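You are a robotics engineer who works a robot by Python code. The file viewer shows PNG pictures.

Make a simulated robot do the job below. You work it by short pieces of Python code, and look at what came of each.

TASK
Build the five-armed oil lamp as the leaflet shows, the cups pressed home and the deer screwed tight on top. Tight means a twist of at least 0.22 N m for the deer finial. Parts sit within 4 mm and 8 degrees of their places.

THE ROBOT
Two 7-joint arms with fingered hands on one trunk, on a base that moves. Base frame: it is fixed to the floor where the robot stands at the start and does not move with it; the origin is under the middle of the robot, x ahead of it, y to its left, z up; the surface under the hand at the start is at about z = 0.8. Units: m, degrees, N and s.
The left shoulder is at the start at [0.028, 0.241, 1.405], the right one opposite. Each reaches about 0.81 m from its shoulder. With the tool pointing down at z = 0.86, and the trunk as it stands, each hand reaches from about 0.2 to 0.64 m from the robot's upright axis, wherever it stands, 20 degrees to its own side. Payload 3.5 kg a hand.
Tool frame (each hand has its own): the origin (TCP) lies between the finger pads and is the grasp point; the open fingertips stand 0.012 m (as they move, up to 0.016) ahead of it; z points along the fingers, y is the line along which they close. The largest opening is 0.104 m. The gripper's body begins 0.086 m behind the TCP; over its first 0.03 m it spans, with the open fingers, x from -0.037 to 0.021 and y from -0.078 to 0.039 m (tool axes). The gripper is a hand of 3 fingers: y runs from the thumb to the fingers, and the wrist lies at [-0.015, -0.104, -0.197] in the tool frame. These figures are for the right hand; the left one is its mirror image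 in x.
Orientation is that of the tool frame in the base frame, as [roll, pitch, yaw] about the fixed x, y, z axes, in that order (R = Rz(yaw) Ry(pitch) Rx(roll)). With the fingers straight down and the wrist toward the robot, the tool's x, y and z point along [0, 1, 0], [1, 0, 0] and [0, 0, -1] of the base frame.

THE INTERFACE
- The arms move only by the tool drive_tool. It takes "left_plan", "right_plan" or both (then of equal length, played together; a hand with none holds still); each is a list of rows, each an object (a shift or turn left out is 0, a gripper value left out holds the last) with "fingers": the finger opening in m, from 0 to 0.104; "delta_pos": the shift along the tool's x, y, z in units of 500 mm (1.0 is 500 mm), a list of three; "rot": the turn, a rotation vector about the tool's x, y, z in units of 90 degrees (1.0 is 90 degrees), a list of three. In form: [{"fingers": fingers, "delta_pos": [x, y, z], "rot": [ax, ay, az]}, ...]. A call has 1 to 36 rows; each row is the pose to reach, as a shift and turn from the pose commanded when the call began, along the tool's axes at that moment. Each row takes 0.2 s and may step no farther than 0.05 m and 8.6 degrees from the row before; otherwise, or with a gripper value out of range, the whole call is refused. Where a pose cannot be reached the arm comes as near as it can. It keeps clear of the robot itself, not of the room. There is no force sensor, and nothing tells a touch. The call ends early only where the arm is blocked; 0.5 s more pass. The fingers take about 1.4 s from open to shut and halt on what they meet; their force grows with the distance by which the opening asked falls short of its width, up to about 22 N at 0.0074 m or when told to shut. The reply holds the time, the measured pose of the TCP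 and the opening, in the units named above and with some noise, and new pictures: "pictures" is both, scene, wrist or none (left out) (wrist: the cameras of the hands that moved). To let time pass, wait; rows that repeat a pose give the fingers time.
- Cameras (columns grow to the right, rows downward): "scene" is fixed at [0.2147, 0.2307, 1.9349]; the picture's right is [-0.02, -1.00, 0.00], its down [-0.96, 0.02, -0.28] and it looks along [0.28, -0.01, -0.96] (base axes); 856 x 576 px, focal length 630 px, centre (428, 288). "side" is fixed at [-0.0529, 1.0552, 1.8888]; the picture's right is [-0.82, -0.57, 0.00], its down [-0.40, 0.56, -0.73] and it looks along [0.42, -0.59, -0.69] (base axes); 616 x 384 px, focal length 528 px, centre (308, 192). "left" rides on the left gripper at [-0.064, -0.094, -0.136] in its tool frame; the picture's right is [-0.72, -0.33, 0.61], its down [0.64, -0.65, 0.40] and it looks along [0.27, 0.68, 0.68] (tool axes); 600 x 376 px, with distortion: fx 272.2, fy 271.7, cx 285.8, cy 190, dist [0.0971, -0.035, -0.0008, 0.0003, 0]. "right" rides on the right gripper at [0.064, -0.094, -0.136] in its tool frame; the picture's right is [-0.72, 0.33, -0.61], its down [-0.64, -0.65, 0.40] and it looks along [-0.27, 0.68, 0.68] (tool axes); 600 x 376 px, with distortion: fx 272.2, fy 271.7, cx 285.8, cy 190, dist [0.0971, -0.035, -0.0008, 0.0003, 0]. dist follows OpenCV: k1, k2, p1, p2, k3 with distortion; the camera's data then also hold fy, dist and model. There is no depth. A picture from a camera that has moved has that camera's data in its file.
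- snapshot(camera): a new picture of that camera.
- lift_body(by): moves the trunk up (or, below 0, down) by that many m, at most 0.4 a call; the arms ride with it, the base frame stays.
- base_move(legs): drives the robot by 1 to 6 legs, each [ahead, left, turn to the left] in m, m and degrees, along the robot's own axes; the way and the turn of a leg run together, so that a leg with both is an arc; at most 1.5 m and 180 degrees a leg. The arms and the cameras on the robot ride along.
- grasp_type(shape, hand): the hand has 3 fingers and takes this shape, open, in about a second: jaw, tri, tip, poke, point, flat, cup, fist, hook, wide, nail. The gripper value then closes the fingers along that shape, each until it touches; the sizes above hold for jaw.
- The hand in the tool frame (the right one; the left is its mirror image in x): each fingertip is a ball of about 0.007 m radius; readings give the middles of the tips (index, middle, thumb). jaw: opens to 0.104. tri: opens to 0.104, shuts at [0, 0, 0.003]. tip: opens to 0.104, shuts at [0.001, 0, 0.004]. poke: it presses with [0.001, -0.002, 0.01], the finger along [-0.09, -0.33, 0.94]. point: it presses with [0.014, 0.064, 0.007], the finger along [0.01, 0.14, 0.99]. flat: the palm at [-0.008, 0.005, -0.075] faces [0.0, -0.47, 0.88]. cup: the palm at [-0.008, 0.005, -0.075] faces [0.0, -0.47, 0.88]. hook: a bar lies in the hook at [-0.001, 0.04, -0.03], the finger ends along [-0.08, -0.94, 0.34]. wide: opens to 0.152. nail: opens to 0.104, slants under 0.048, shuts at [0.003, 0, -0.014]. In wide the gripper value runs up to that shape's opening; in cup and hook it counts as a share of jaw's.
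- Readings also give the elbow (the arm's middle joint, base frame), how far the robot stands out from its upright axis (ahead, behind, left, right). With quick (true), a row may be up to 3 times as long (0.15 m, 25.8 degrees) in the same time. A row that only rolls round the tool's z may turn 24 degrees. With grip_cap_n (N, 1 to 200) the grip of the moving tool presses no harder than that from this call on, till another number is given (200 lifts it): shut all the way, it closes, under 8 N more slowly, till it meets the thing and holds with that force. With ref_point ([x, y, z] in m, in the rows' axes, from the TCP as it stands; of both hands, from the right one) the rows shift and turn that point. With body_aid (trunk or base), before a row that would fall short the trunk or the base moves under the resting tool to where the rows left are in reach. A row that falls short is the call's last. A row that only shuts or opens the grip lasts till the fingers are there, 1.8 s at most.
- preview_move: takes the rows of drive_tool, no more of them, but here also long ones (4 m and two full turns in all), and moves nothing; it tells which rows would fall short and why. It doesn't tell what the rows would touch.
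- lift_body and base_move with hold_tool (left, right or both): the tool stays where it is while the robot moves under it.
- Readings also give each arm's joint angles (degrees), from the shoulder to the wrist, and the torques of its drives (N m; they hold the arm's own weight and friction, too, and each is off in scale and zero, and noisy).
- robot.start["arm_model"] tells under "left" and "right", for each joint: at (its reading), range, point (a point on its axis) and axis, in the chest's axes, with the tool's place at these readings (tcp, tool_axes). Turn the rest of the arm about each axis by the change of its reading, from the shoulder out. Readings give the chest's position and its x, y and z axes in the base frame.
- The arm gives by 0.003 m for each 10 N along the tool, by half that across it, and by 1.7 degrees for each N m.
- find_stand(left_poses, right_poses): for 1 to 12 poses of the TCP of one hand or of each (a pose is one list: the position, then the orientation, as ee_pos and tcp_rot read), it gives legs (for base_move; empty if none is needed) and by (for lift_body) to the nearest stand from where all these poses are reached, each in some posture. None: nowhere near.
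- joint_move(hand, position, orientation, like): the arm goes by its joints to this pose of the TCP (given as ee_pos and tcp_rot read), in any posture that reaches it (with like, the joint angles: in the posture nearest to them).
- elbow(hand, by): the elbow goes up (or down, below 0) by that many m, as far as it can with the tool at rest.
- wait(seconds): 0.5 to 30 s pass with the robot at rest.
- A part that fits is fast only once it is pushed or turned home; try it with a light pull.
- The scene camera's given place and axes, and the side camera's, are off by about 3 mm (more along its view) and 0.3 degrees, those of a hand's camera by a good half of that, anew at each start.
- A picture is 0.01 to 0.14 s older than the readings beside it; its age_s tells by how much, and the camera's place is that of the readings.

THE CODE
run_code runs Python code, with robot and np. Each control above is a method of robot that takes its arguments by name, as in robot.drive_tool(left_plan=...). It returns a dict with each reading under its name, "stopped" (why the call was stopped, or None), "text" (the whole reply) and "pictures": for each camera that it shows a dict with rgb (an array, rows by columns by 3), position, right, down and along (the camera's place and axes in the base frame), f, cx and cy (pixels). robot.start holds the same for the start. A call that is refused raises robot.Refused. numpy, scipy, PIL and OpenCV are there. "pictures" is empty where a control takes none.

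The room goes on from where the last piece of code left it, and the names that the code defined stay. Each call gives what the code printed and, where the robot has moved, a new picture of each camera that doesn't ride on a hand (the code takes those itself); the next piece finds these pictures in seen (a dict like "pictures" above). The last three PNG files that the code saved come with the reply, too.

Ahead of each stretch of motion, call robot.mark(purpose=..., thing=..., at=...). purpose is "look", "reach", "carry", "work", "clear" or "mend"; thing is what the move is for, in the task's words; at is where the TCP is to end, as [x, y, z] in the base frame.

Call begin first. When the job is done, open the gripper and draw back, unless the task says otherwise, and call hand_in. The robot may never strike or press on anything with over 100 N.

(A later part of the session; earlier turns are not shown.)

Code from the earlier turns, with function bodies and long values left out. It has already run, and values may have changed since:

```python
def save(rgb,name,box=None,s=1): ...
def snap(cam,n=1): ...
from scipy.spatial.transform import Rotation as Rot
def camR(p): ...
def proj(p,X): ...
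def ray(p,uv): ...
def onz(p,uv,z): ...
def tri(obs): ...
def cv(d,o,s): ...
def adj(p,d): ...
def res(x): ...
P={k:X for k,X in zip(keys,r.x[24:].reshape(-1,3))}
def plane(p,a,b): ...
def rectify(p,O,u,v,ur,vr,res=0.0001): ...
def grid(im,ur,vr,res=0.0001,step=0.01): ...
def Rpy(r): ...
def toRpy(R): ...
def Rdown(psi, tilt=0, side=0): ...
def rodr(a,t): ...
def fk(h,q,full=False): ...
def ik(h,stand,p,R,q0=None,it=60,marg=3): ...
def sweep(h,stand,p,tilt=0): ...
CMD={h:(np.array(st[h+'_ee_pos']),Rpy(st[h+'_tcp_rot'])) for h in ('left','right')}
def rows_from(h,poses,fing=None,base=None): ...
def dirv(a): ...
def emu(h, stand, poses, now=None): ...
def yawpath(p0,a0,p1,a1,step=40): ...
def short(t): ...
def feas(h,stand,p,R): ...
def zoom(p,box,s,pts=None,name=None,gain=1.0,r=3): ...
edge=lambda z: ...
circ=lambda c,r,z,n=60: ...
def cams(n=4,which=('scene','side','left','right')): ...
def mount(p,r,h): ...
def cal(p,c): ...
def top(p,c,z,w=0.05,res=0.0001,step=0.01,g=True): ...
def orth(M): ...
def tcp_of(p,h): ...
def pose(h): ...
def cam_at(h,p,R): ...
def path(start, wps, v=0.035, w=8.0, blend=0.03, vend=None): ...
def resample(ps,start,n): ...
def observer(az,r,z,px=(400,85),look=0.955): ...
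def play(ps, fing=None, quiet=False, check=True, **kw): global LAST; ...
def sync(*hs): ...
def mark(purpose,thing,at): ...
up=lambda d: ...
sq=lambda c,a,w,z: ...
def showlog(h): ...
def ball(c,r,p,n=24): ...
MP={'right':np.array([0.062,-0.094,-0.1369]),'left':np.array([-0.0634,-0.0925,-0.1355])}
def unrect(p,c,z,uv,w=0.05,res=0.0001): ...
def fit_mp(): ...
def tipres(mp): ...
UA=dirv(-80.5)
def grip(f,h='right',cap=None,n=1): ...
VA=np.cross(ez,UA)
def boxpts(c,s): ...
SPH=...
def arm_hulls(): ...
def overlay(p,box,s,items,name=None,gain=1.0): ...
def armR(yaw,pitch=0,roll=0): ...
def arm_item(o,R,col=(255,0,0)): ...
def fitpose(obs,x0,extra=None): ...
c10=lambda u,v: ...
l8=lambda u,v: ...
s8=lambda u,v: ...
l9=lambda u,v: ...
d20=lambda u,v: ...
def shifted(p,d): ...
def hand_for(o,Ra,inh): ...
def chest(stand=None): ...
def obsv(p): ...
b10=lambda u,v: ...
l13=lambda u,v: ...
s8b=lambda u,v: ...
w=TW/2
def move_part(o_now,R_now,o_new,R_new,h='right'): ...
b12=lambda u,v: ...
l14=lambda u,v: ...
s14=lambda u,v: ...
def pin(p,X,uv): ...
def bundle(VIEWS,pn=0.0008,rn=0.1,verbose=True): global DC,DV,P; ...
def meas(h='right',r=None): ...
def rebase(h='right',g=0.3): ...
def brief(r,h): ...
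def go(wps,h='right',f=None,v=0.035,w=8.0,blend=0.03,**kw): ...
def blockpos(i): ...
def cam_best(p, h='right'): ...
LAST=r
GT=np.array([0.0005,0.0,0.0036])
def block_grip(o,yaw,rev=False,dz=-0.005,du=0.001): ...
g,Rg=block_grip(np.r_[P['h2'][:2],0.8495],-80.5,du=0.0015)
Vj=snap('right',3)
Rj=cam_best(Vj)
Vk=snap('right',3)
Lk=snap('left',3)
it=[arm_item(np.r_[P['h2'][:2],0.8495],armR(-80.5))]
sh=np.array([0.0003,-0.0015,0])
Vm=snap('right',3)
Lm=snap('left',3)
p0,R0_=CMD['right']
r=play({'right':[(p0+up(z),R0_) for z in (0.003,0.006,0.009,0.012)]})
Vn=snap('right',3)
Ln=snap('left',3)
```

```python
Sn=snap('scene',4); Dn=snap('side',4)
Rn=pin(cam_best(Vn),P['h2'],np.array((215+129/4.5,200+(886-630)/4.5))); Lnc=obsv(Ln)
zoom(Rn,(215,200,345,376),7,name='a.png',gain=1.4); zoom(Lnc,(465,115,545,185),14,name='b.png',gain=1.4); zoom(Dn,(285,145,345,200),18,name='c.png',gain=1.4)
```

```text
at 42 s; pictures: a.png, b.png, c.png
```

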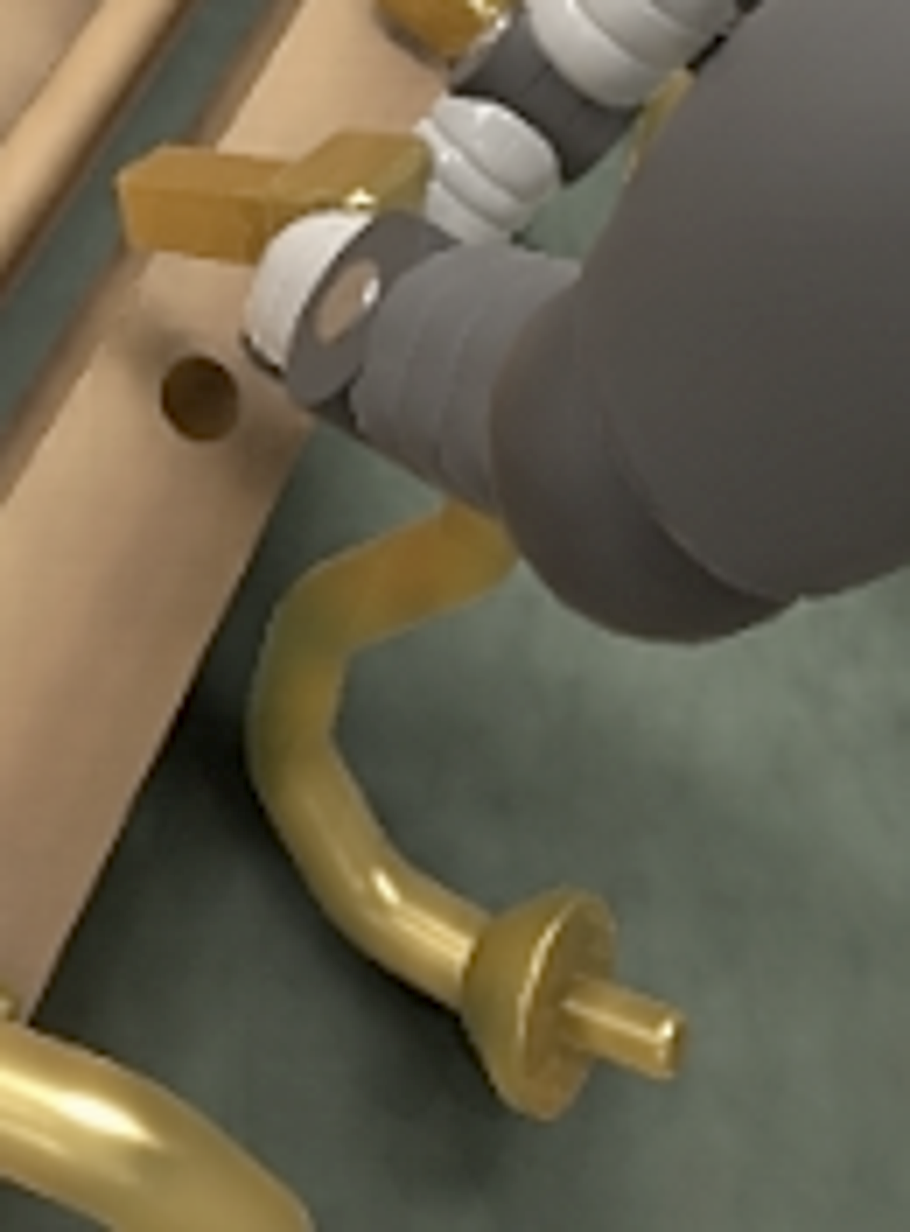

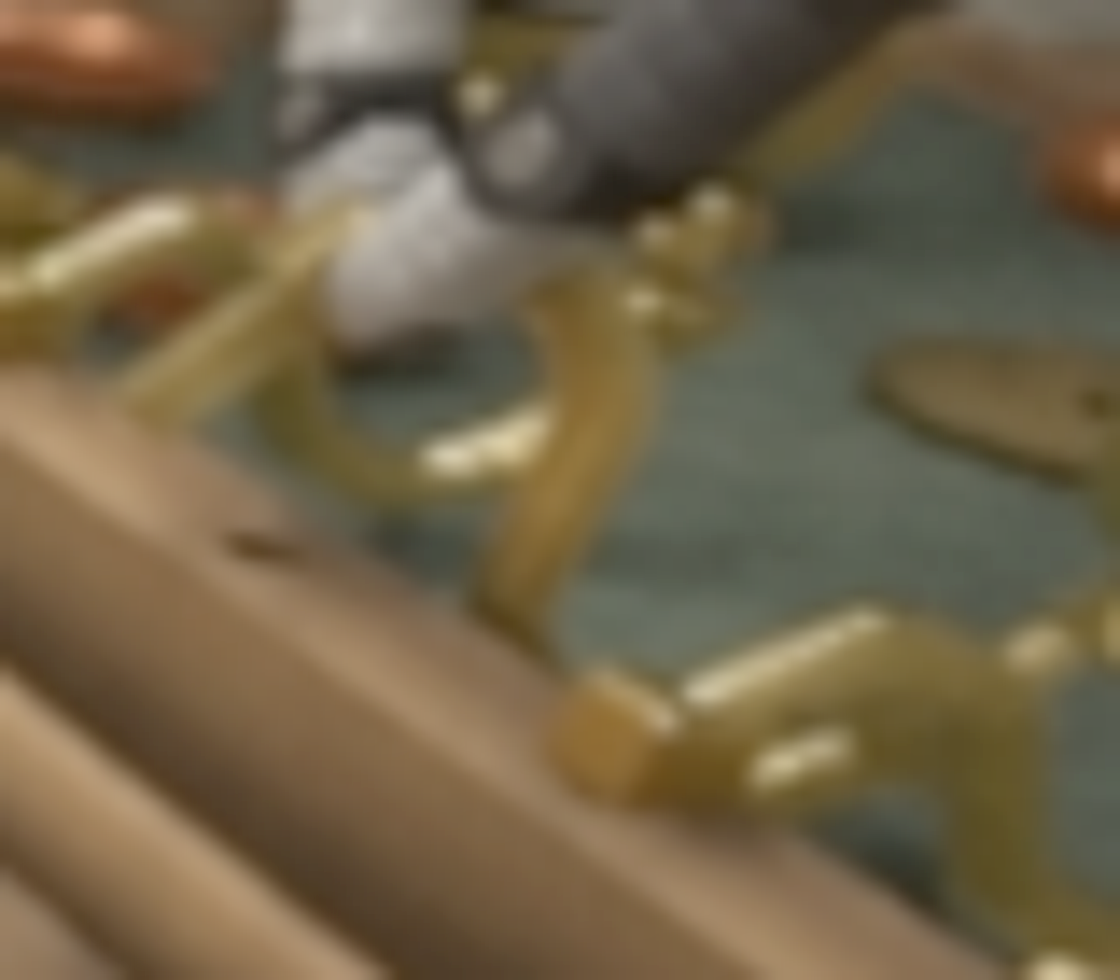

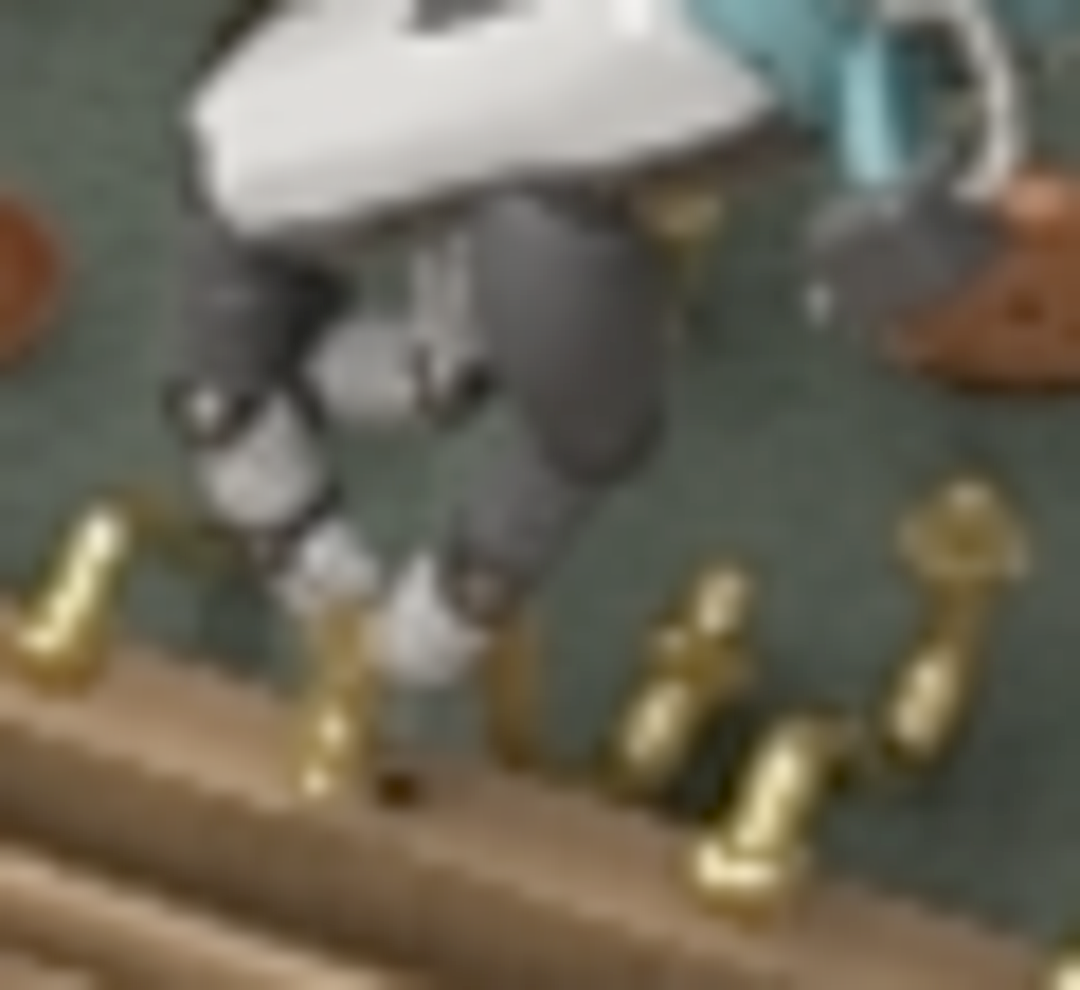

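```python
a7=lambda u,v:np.array((215+u/7,200+v/7)); b14=lambda u,v:np.array((465+u/14,115+v/14)); d18=lambda u,v:np.array((285+u/18,145+v/18)); Dnc=cal(Dn,'side')
obs=[(Rn,(-w,-w,-.031),a7(117,183),.4),(Rn,(-w,w,-.031),a7(160,145),.5),(Rn,(w,-w,-.031),a7(128,245),.5),(Rn,(-.006,.006,0),a7(425,135),1),(Rn,(-.006,-.006,0),a7(360,198),1),(Rn,(.086,0,.011),a7(672,1044),.4),(Rn,(.086,0,-.0012),a7(566,1005),.6),(Rn,(.064,0,-.0285),a7(296,760),3),
 (Lnc,(0,0,-.031),b14(150,412),.5),(Lnc,(.086,0,.011),b14(1040,650),.5),(Dnc,(.086,0,.011),d18(720,590),.5),(Dnc,(0,0,-.031),d18(322,778),.5)]
x,f=fitpose(obs,np.r_[0.594,0.137,0.875,-110,35,0]); print(x,f.round(1)); Ra_=armR(*x[3:6]); X2=x
p,R=tcp_of(Rn,'right'); p,R=Rn['position']-R@MP['right'],R
pm,Rm=meas(); pm=pm+(Rn['position']-cam_best(Vn)['position'])
tips=[pm+Rm@np.array(t) for t in LAST['right_fingertips']]
for t in tips: print('tip in arm frame',Ra_.T@(t-x[:3])*1000)
allp=np.vstack([x[:3]+X@Ra_.T for X in arm_hulls()]); print('lowest',allp[allp[:,2].argmin()],'cg',x[:3]+Ra_@[.0406,0,-.0098],'tenon',x[:3]+Ra_@[0,0,-.031],'pm',pm,CMD['right'][0])
it=[arm_item(x[:3],Ra_),((0,255,0),[t+0.007*SPH for t in tips],3)]
overlay(Rn,(215,200,345,376),7,it,'a.png',1.4); overlay(Lnc,(465,115,545,185),14,it,'b.png',1.4); overlay(Dnc,(285,145,345,200),18,it,'c.png',1.4)
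```

```text
[   0.5961    0.1368    0.8776 -105.7536   33.5865   -8.89  ] [-1.7 -0.9  1.5 -0.1  0.8  2.5  1.4  0.3  0.  -0.1 -0.5 -0.4 -1.2 -0.7  0.2 -0.4 -1.6  0.2  0.7 -1.3  2.4 -2.5 -0.1 -0.4]
tip in arm frame [ 3.0009  9.2017 -3.5789]
tip in arm frame [-13.217   -3.901   55.1153]
tip in arm frame [ 3.9476 -7.9122 -3.1696]
lowest [0.5789 0.0866 0.8116] cg [0.5869 0.1098 0.8471] tenon [0.5961 0.1544 0.8521] pm [0.595  0.1313 0.8734] [0.5942 0.1319 0.873 ]
at 42 s; pictures: a.png, b.png, c.png
```

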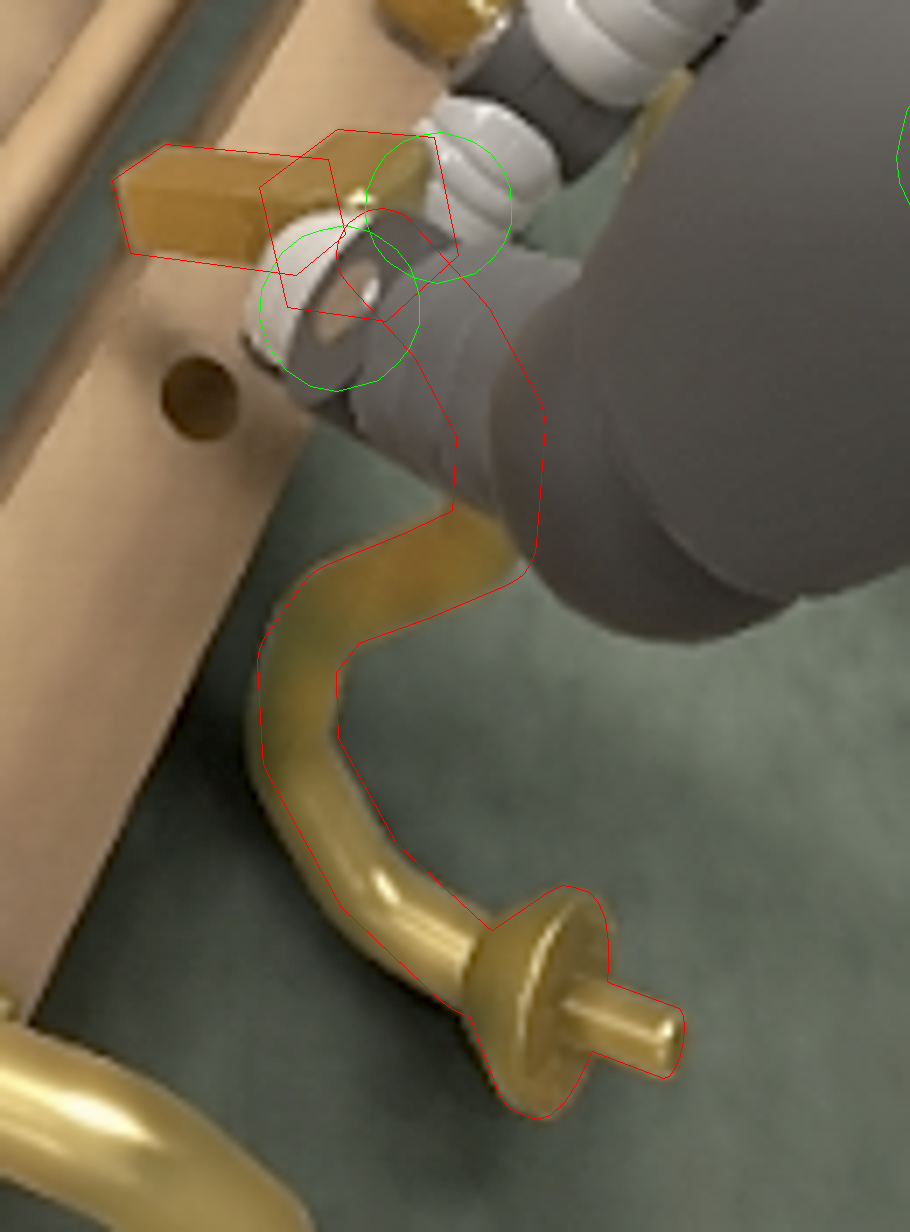

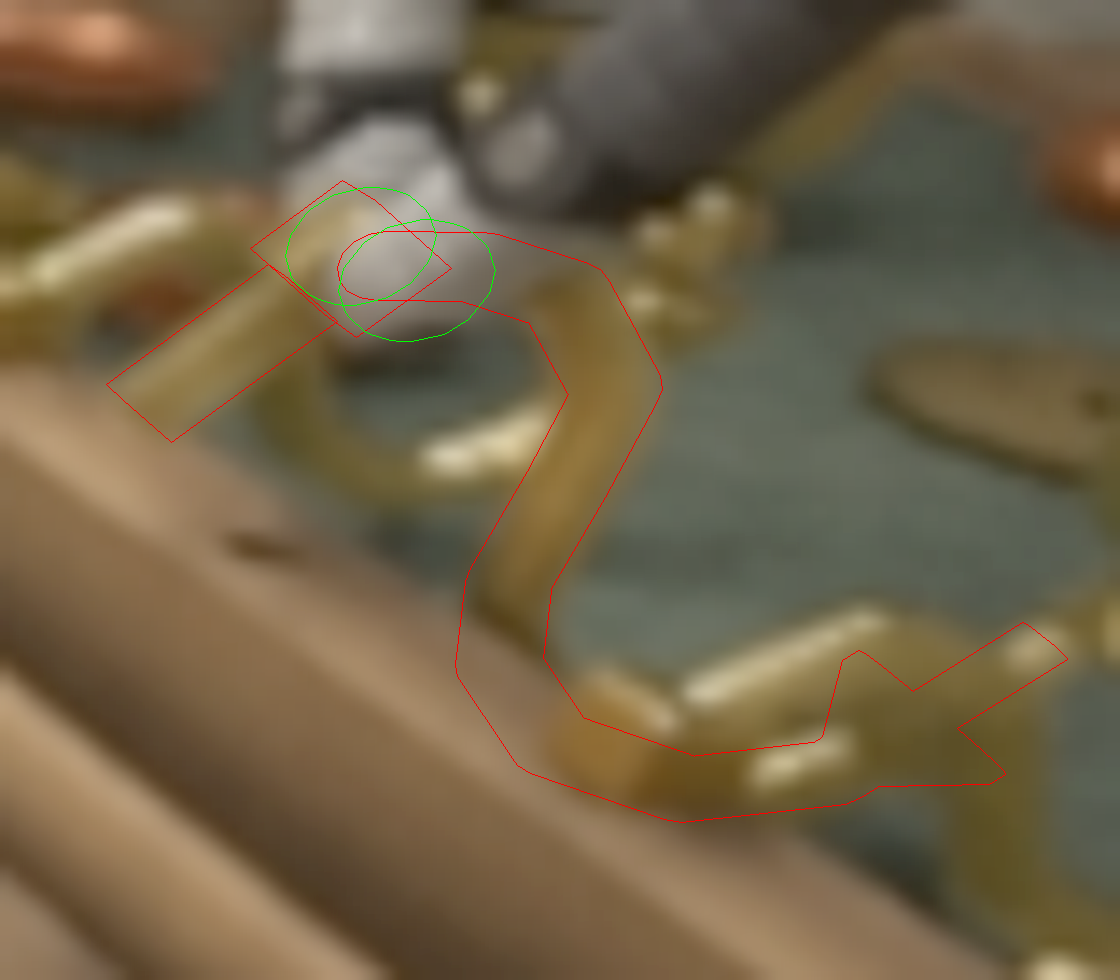

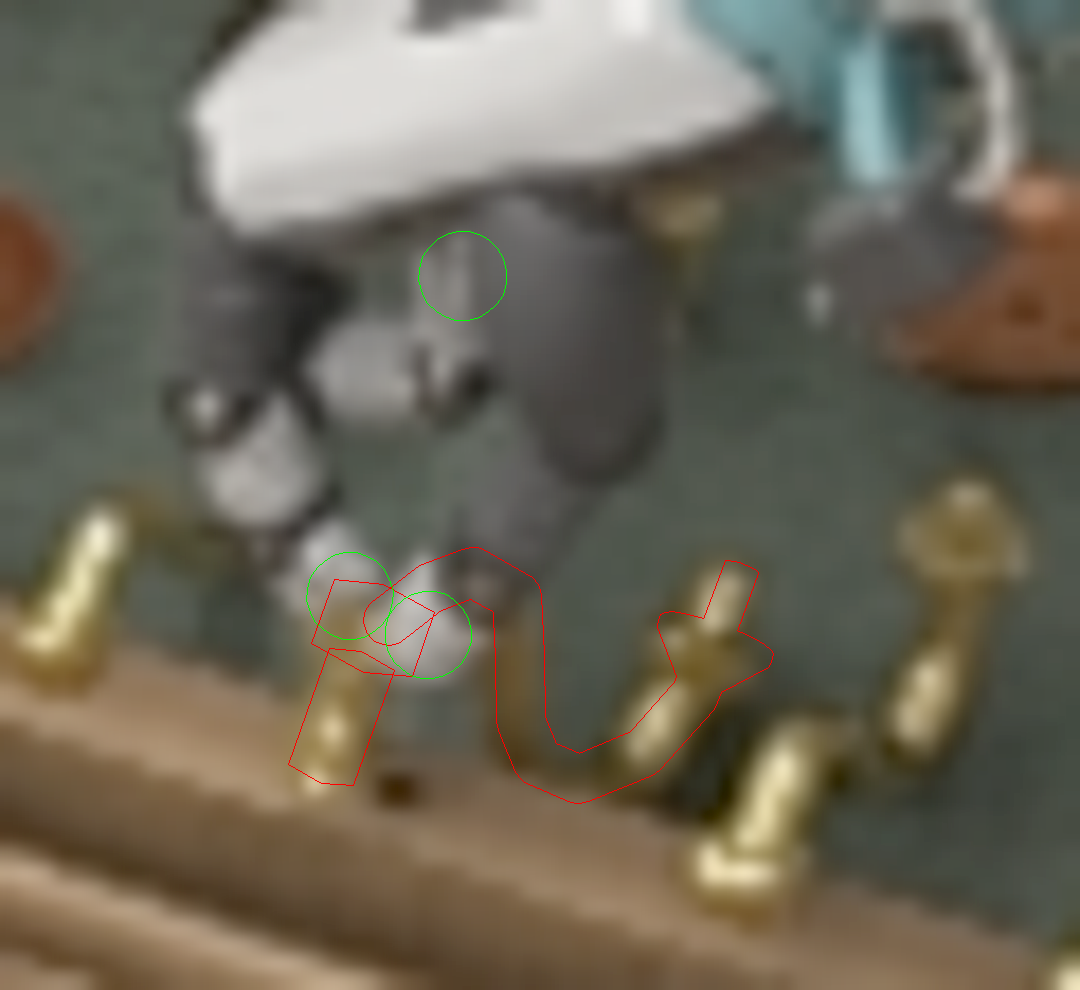

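```python
h2=P['h2']; uv=lambda u,v,z:np.r_[(h2+u*UA+v*VA)[:2],z]
touv=lambda X:np.array([(X-h2)@UA,(X-h2)@VA,X[2]])
print('c4',touv(P['c4']),'d4',touv(P['d4']),'disc',touv(P['disc']))
p0,R0_=CMD['right']; QT=np.array([0.0042,0.0016,0.001]); Q0=p0+R0_@QT; print(touv(Q0))
n=Ra_[:,1]; az=np.degrees(np.arctan2(n[1],n[0]))-90; print('plane az',az,'lean',np.degrees(np.arcsin(n[2])))
Rn_=Rot.from_rotvec(np.radians(5)*UA).as_matrix()@Rot.from_euler('z',-80.5-az,degrees=True).as_matrix()@R0_
atQ=lambda Q,R:(Q-R@QT,R)
wps=[atQ(Q0+0.018*dirv(az)+up(0.017),R0_),atQ(Q0+0.04*dirv(az)+up(0.034),R0_),atQ(uv(0.10,-0.006,0.909),Rn_)]
mark('mend','lamp arm that swung in the pinch',wps[-1][0])
r=go(wps,v=0.009,w=4,blend=0.009); print(r['right_fingertips'])
Vo=snap('right',3); Lo=snap('left',3); Do=snap('side',3)
zoom(Vo,(150,170,370,376),5.5,name='a.png',gain=1.3); zoom(Lo,(500,85,600,200),10,name='b.png',gain=1.4); zoom(Do,(290,125,360,190),16,name='c.png',gain=1.4)
```

```text
c4 [0.1482 0.0298 0.8436] d4 [ 0.1824 -0.0335  0.8125] disc [0.1971 0.1014 0.8122]
[-0.0004  0.0016  0.8725]
plane az -100.80817492557279 lean -7.396698998330343
right t 45.5 pos [0.6045 0.0319 0.9099] err mm [-0.3  0.2  0.3] rot err [ 0.09 -0.02 -0.2 ] w 0.0113 elbow [0.2532, -0.1484, 1.0554] q [-19.2, 28.4, 36.1, 109.5, 45.4, -61.7, -6.5] tq [1.76, 9.33, 3.68, 5.07, 0.32, 0.86, 0.18] chest z 1.3053 
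[[0.001, 0.0089, 0.001], [-0.009, -0.0027, -0.0587], [0.0003, -0.0077, 0.0013]]
at 45 s; pictures: scene, side, a.png, b.png, c.png
```

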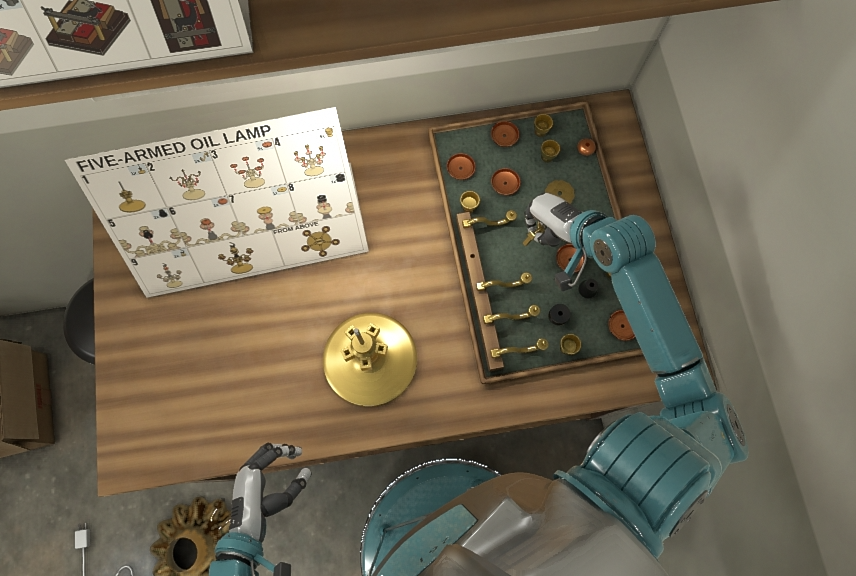

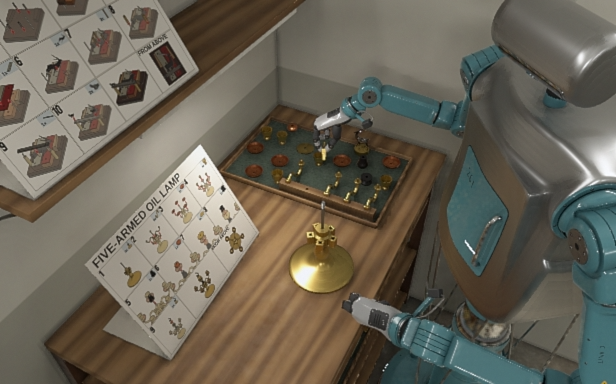

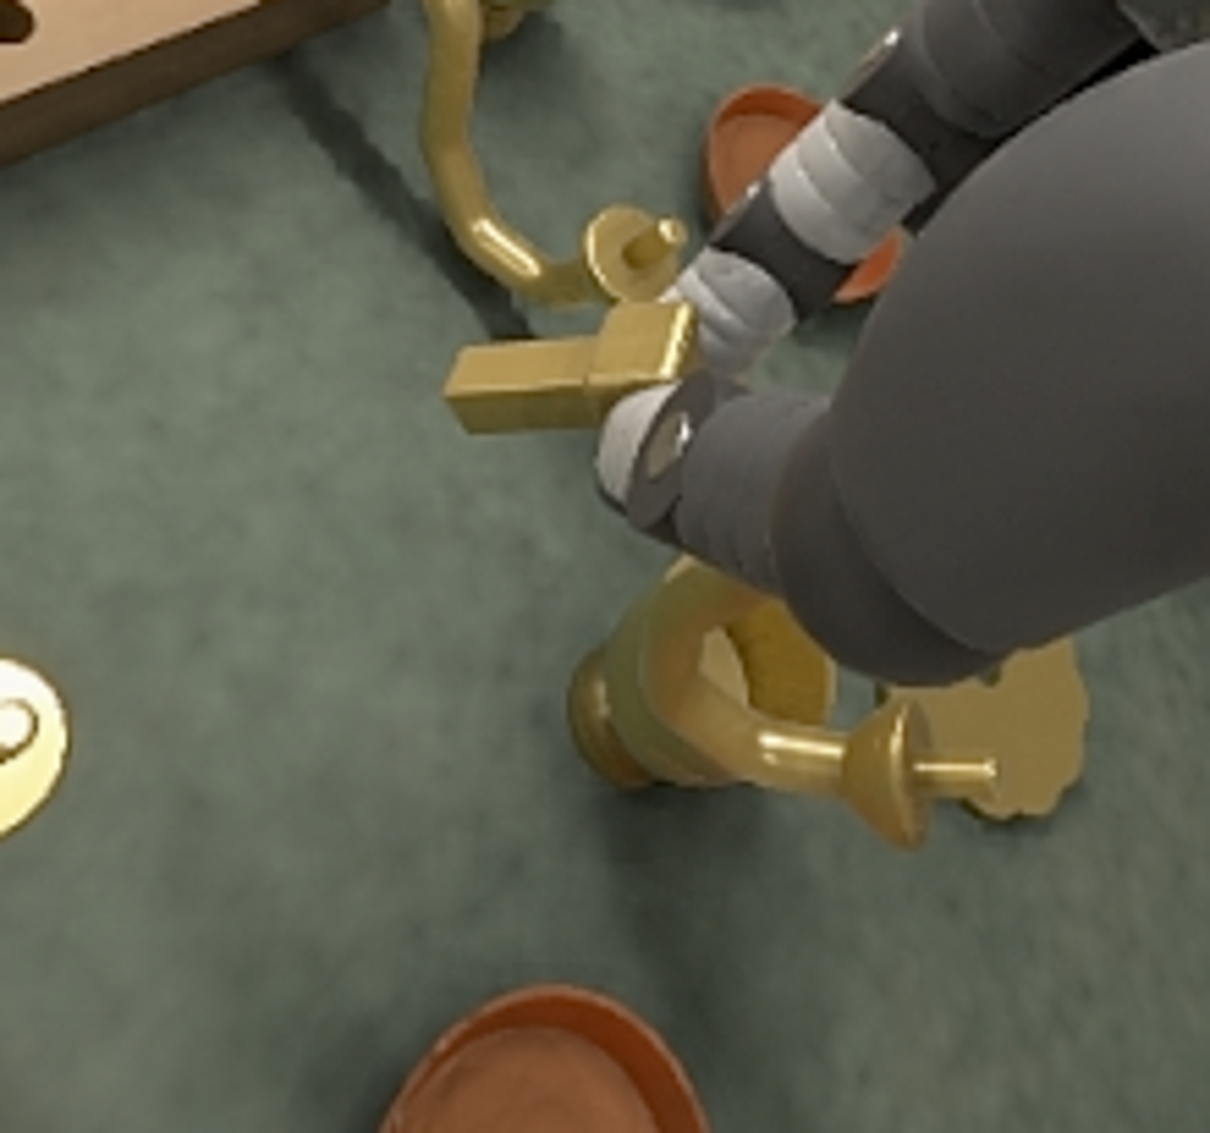

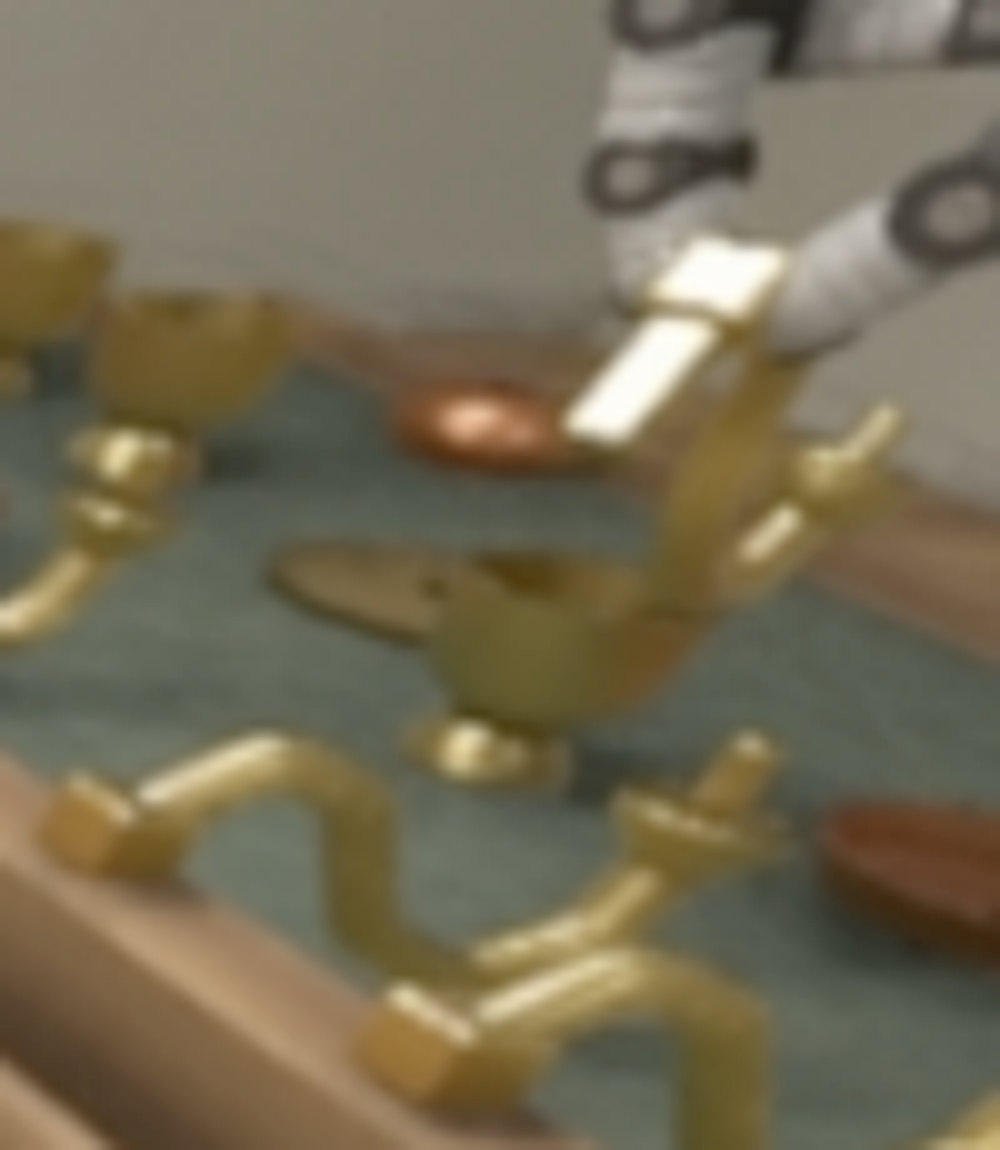

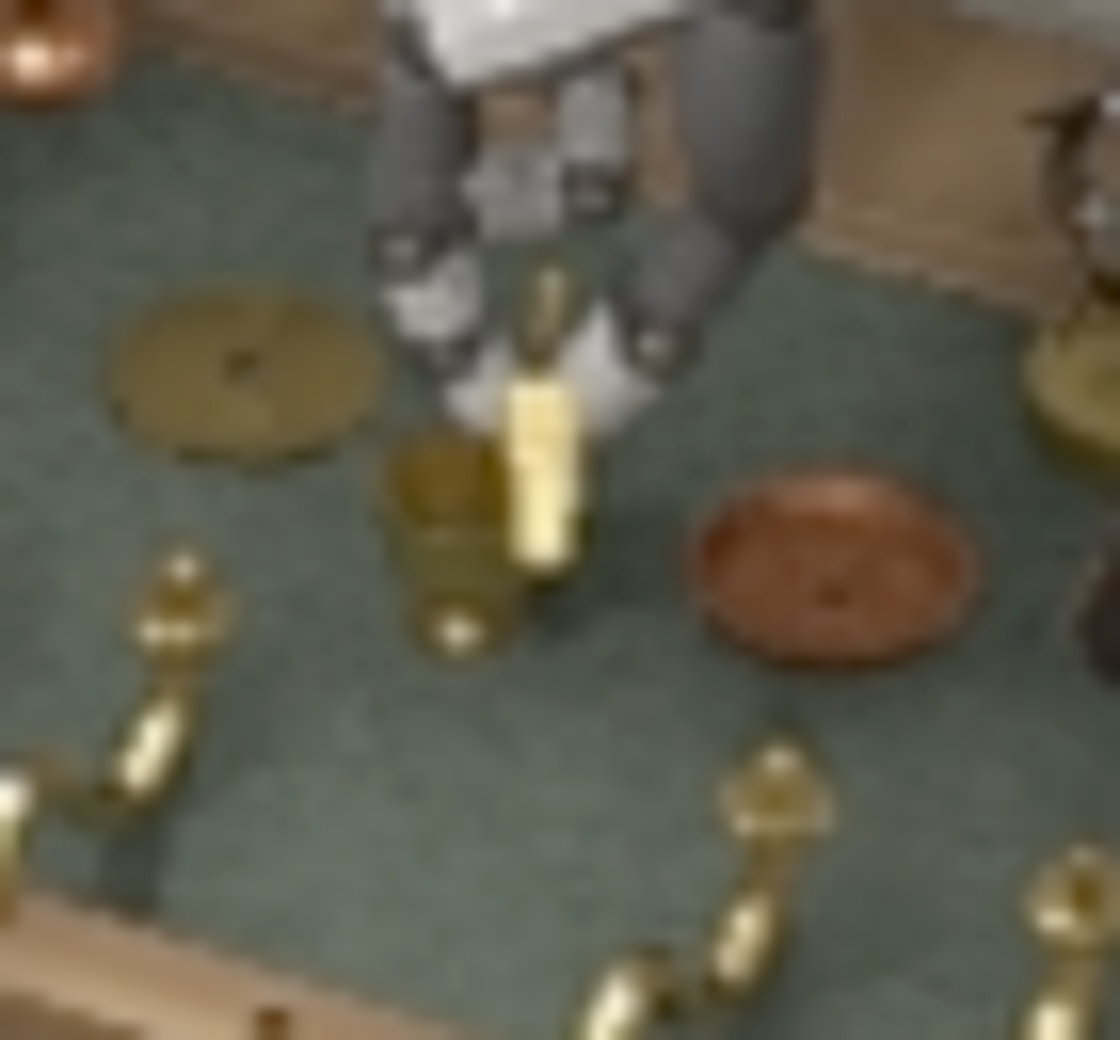

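```python
Ro=cam_best(Vo); Loc=obsv(Lo); Doc=cal(Do,'side')
a55=lambda u,v:np.array((150+u/5.5,170+v/5.5)); b10_=lambda u,v:np.array((500+u/10,85+v/10)); d16=lambda u,v:np.array((290+u/16,125+v/16))
Ro=pin(Ro,P['f1'],a55(634,254)); print((Ro['position']-cam_best(Vo)['position'])*1000)
obs=[(Ro,(-w,-w,-.031),a55(445,394),.4),(Ro,(-w,w,-.031),a55(461,346),.4),(Ro,(w,-w,-.031),a55(466,433),.5),(Ro,(-.006,.006,0),a55(695,301),1),(Ro,(-.006,-.006,0),a55(675,378),1),(Ro,(-.006,.006,-.011),a55(610,303),1),(Ro,(.086,0,.011),a55(996,778),.6),(Ro,(.086,0,-.0012),a55(915,775),.6),
 (Loc,(-w,0,-.031),b10_(597,437),.5),(Loc,(-.006,0,-.0055),b10_(715,277),.5),(Loc,(.086,0,.011),b10_(890,420),.5),(Doc,(-w,0,-.031),d16(541,562),.5),(Doc,(-.006,0,0),d16(541,380),.5)]
x,f=fitpose(obs,np.r_[uv(0.1,-0.005,0.915),-62,33,0]); print(x,f.round(1)); Ra_=armR(*x[3:6]); X3=x
pm,Rm=meas(); pm=pm+(Ro['position']-cam_best(Vo)['position'])
tips=[pm+Rm@np.array(t) for t in LAST['right_fingertips']]
for t in tips: print('tip in arm frame',Ra_.T@(t-x[:3])*1000)
print('arm axes in tool',Rm.T@Ra_)
it=[arm_item(x[:3],Ra_),((0,255,0),[t+0.007*SPH for t in tips],3)]
overlay(Ro,(215,190,345,335),9,it,'a.png',1.4); overlay(Loc,(545,90,600,155),17,it,'b.png',1.4); zoom(Ro,(245,200,305,275),16,name='c.png',gain=1.3)
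```

```text
[ 0.7732 -1.735   0.3832]
[  0.606    0.0325   0.9129 -58.2921  31.7355  -3.0394] [-1.6  0.2  1.8 -0.5  1.9  1.5 -0.7 -1.5 -1.8 -1.1 -0.5 -0.  -0.  -0.3 -0.8  0.1 -0.2 -0.5  0.5  0.8 -0.1  0.5  0.8 -1.7  0.5  0.3]
tip in arm frame [ 2.2036  7.1895 -1.5321]
tip in arm frame [-16.2883 -12.7075  53.7925]
tip in arm frame [ 3.1862 -9.2392 -3.8288]
arm axes in tool [[-0.8873  0.0536 -0.4581]
 [-0.0134  0.9898  0.1418]
 [ 0.461   0.132  -0.8775]]
at 45 s; pictures: a.png, b.png, c.png
```

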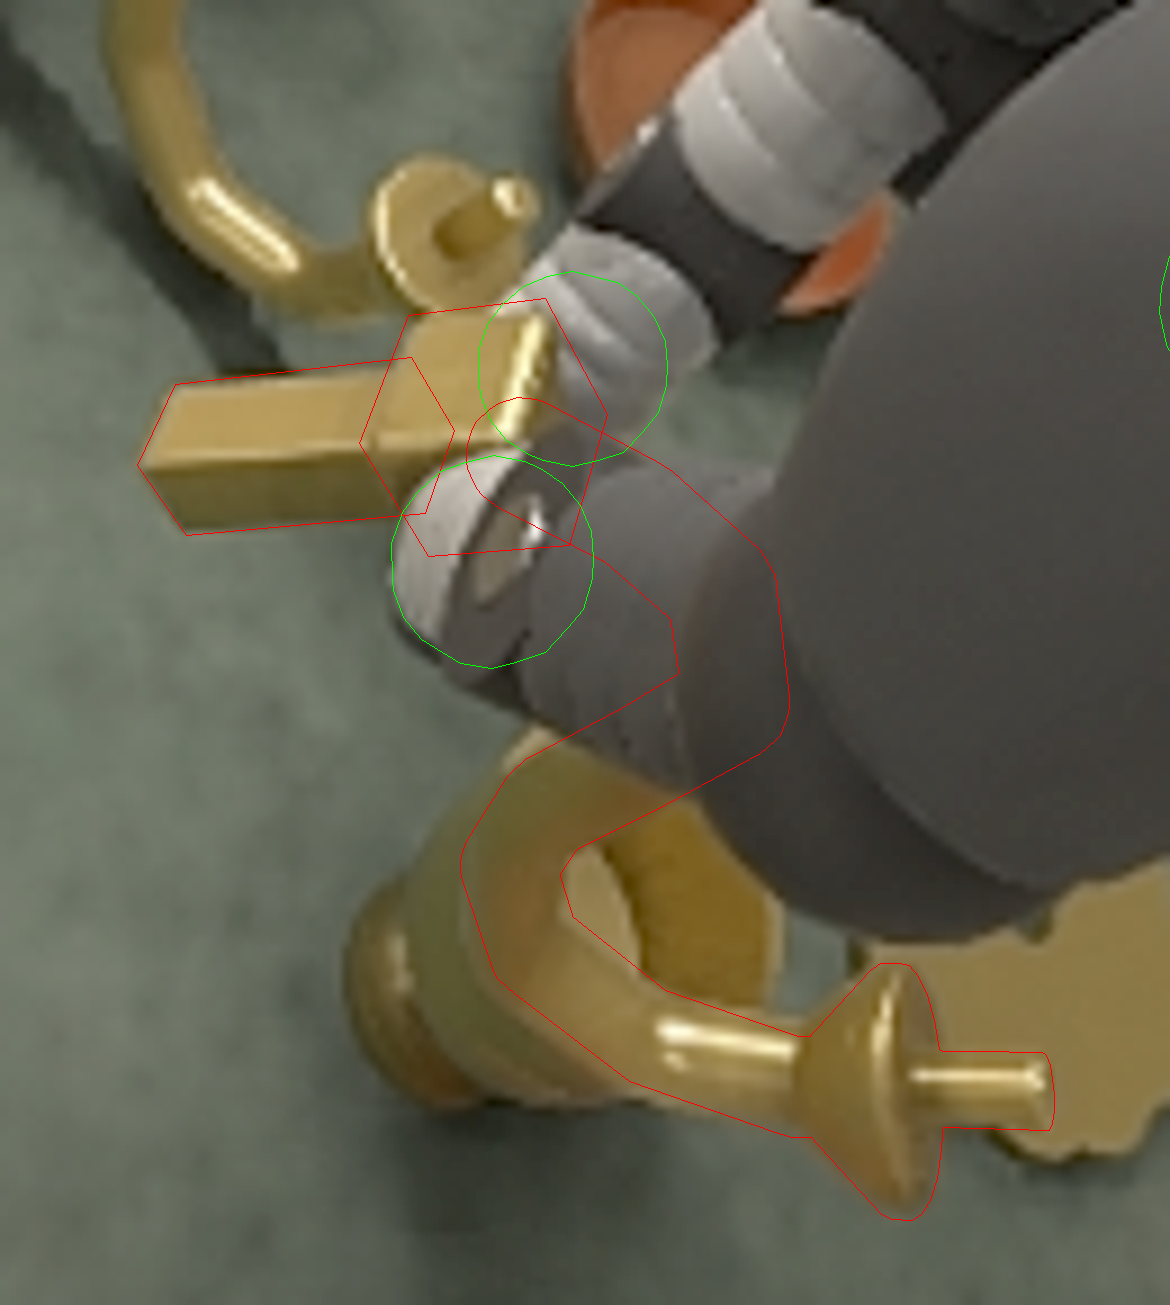

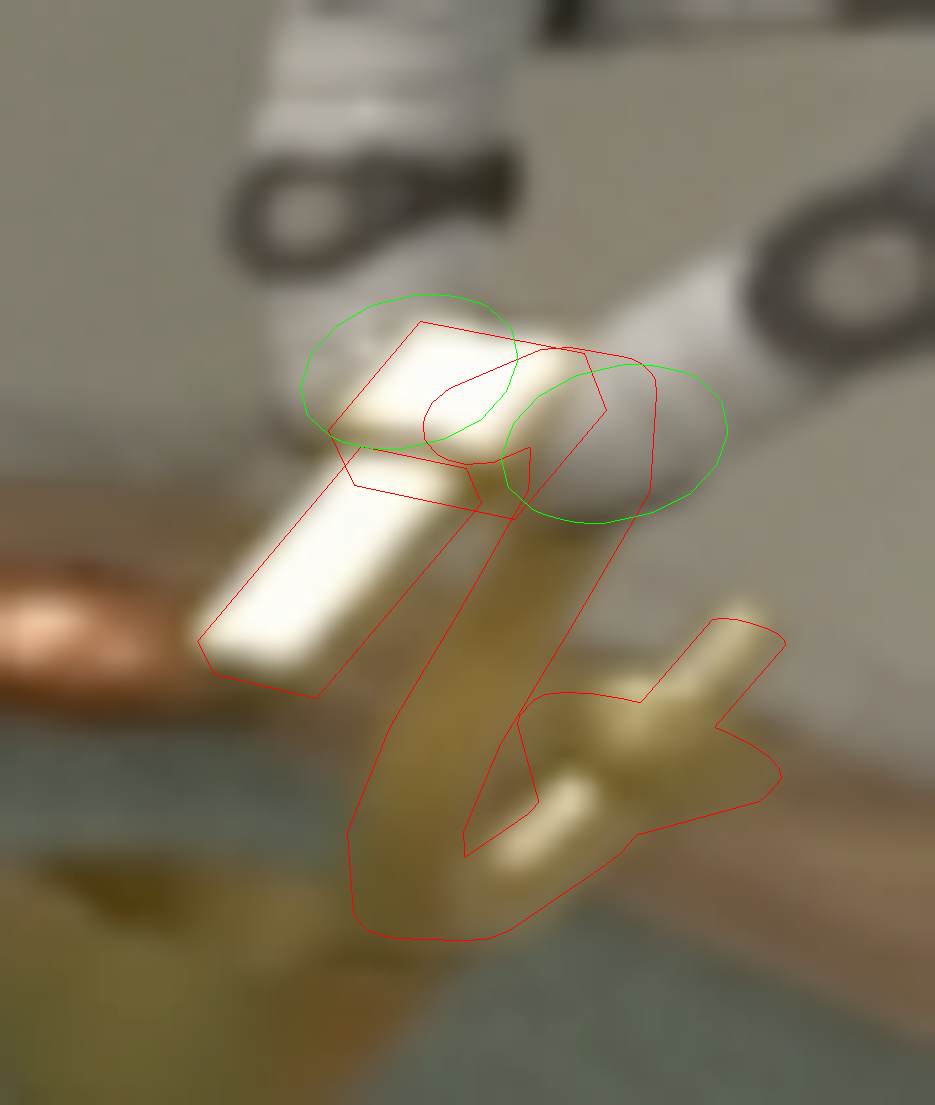

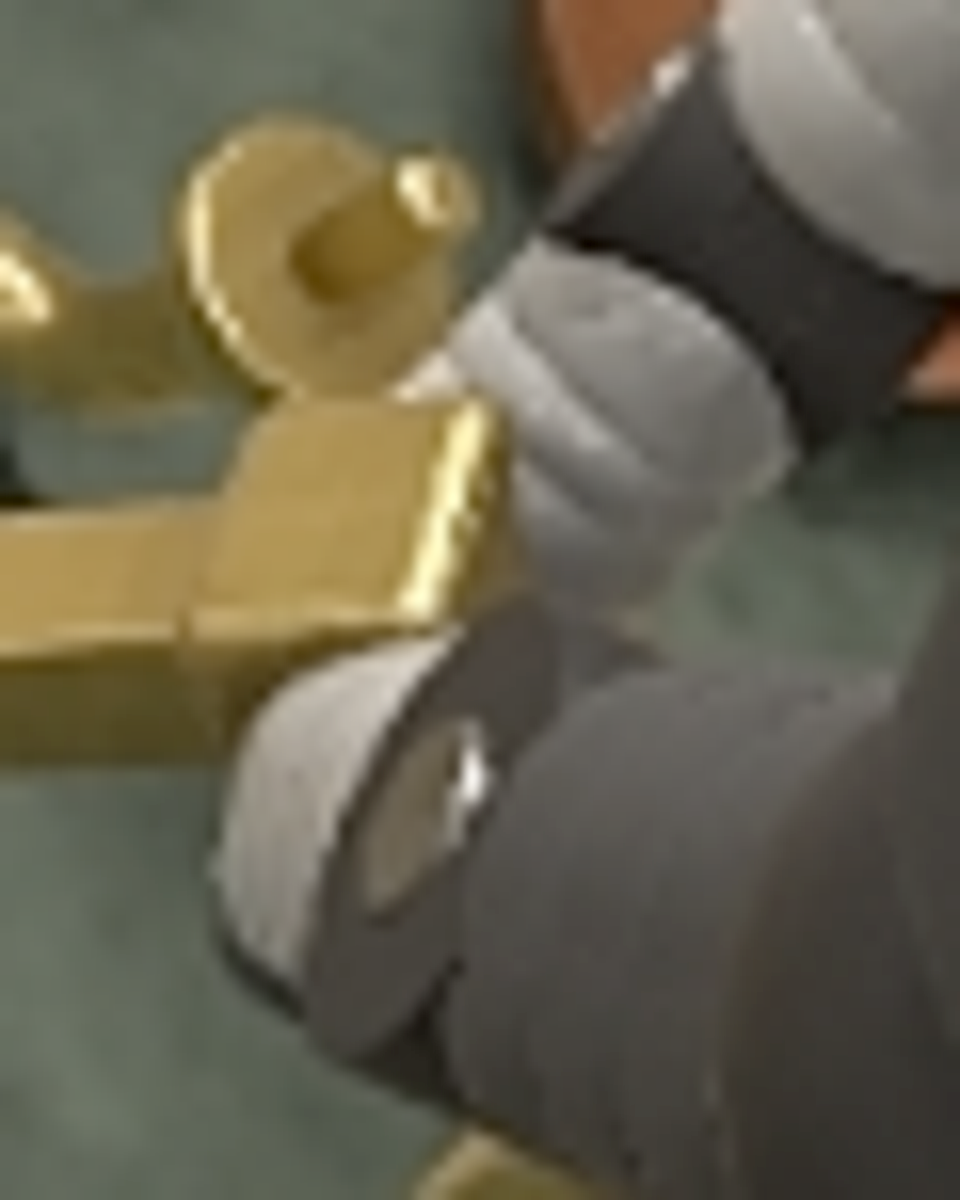

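```python
o_now=x[:3]+(CMD['right'][0]-pm)*0   # fitted pose
tg=move_part(o_now,Ra_,uv(0.062,-0.0015,0.841+0.012),armR(-80.5,-2,-1.5))
mid=move_part(o_now,Ra_,uv(0.066,-0.004,0.89),armR(-80.5,5,-1.5))
mark('mend','lamp arm, to stand on the felt',tg[0])
r=go([mid,tg],v=0.012,w=5,blend=0.012); print(r['right_fingertips'])
Vp=snap('right',3); Lp=snap('left',3); Dp=snap('side',3)
zoom(Vp,(200,170,400,376),6,name='a.png',gain=1.3); zoom(Lp,(500,115,600,190),12,name='b.png',gain=1.4); zoom(Dp,(290,135,350,190),18,name='c.png',gain=1.4)
```

```text
right t 48.4 pos [0.6014 0.0718 0.8495] err mm [ 0.2 -0.4 -0.8] rot err [ 0.13  0.04 -0.19] w 0.0104 elbow [0.2425, -0.039, 1.0096] q [-4.7, 13.3, 7.1, 103.8, -30.9, -71.0, 25.5] tq [4.26, 4.08, 1.59, 5.98, -0.44, 0.52, 0.18] chest z 1.3056 
[[0.001, 0.0086, 0.0026], [-0.009, -0.0027, -0.0587], [-0.0005, -0.0072, 0.0025]]
at 48 s; pictures: scene, side, a.png, b.png, c.png
```

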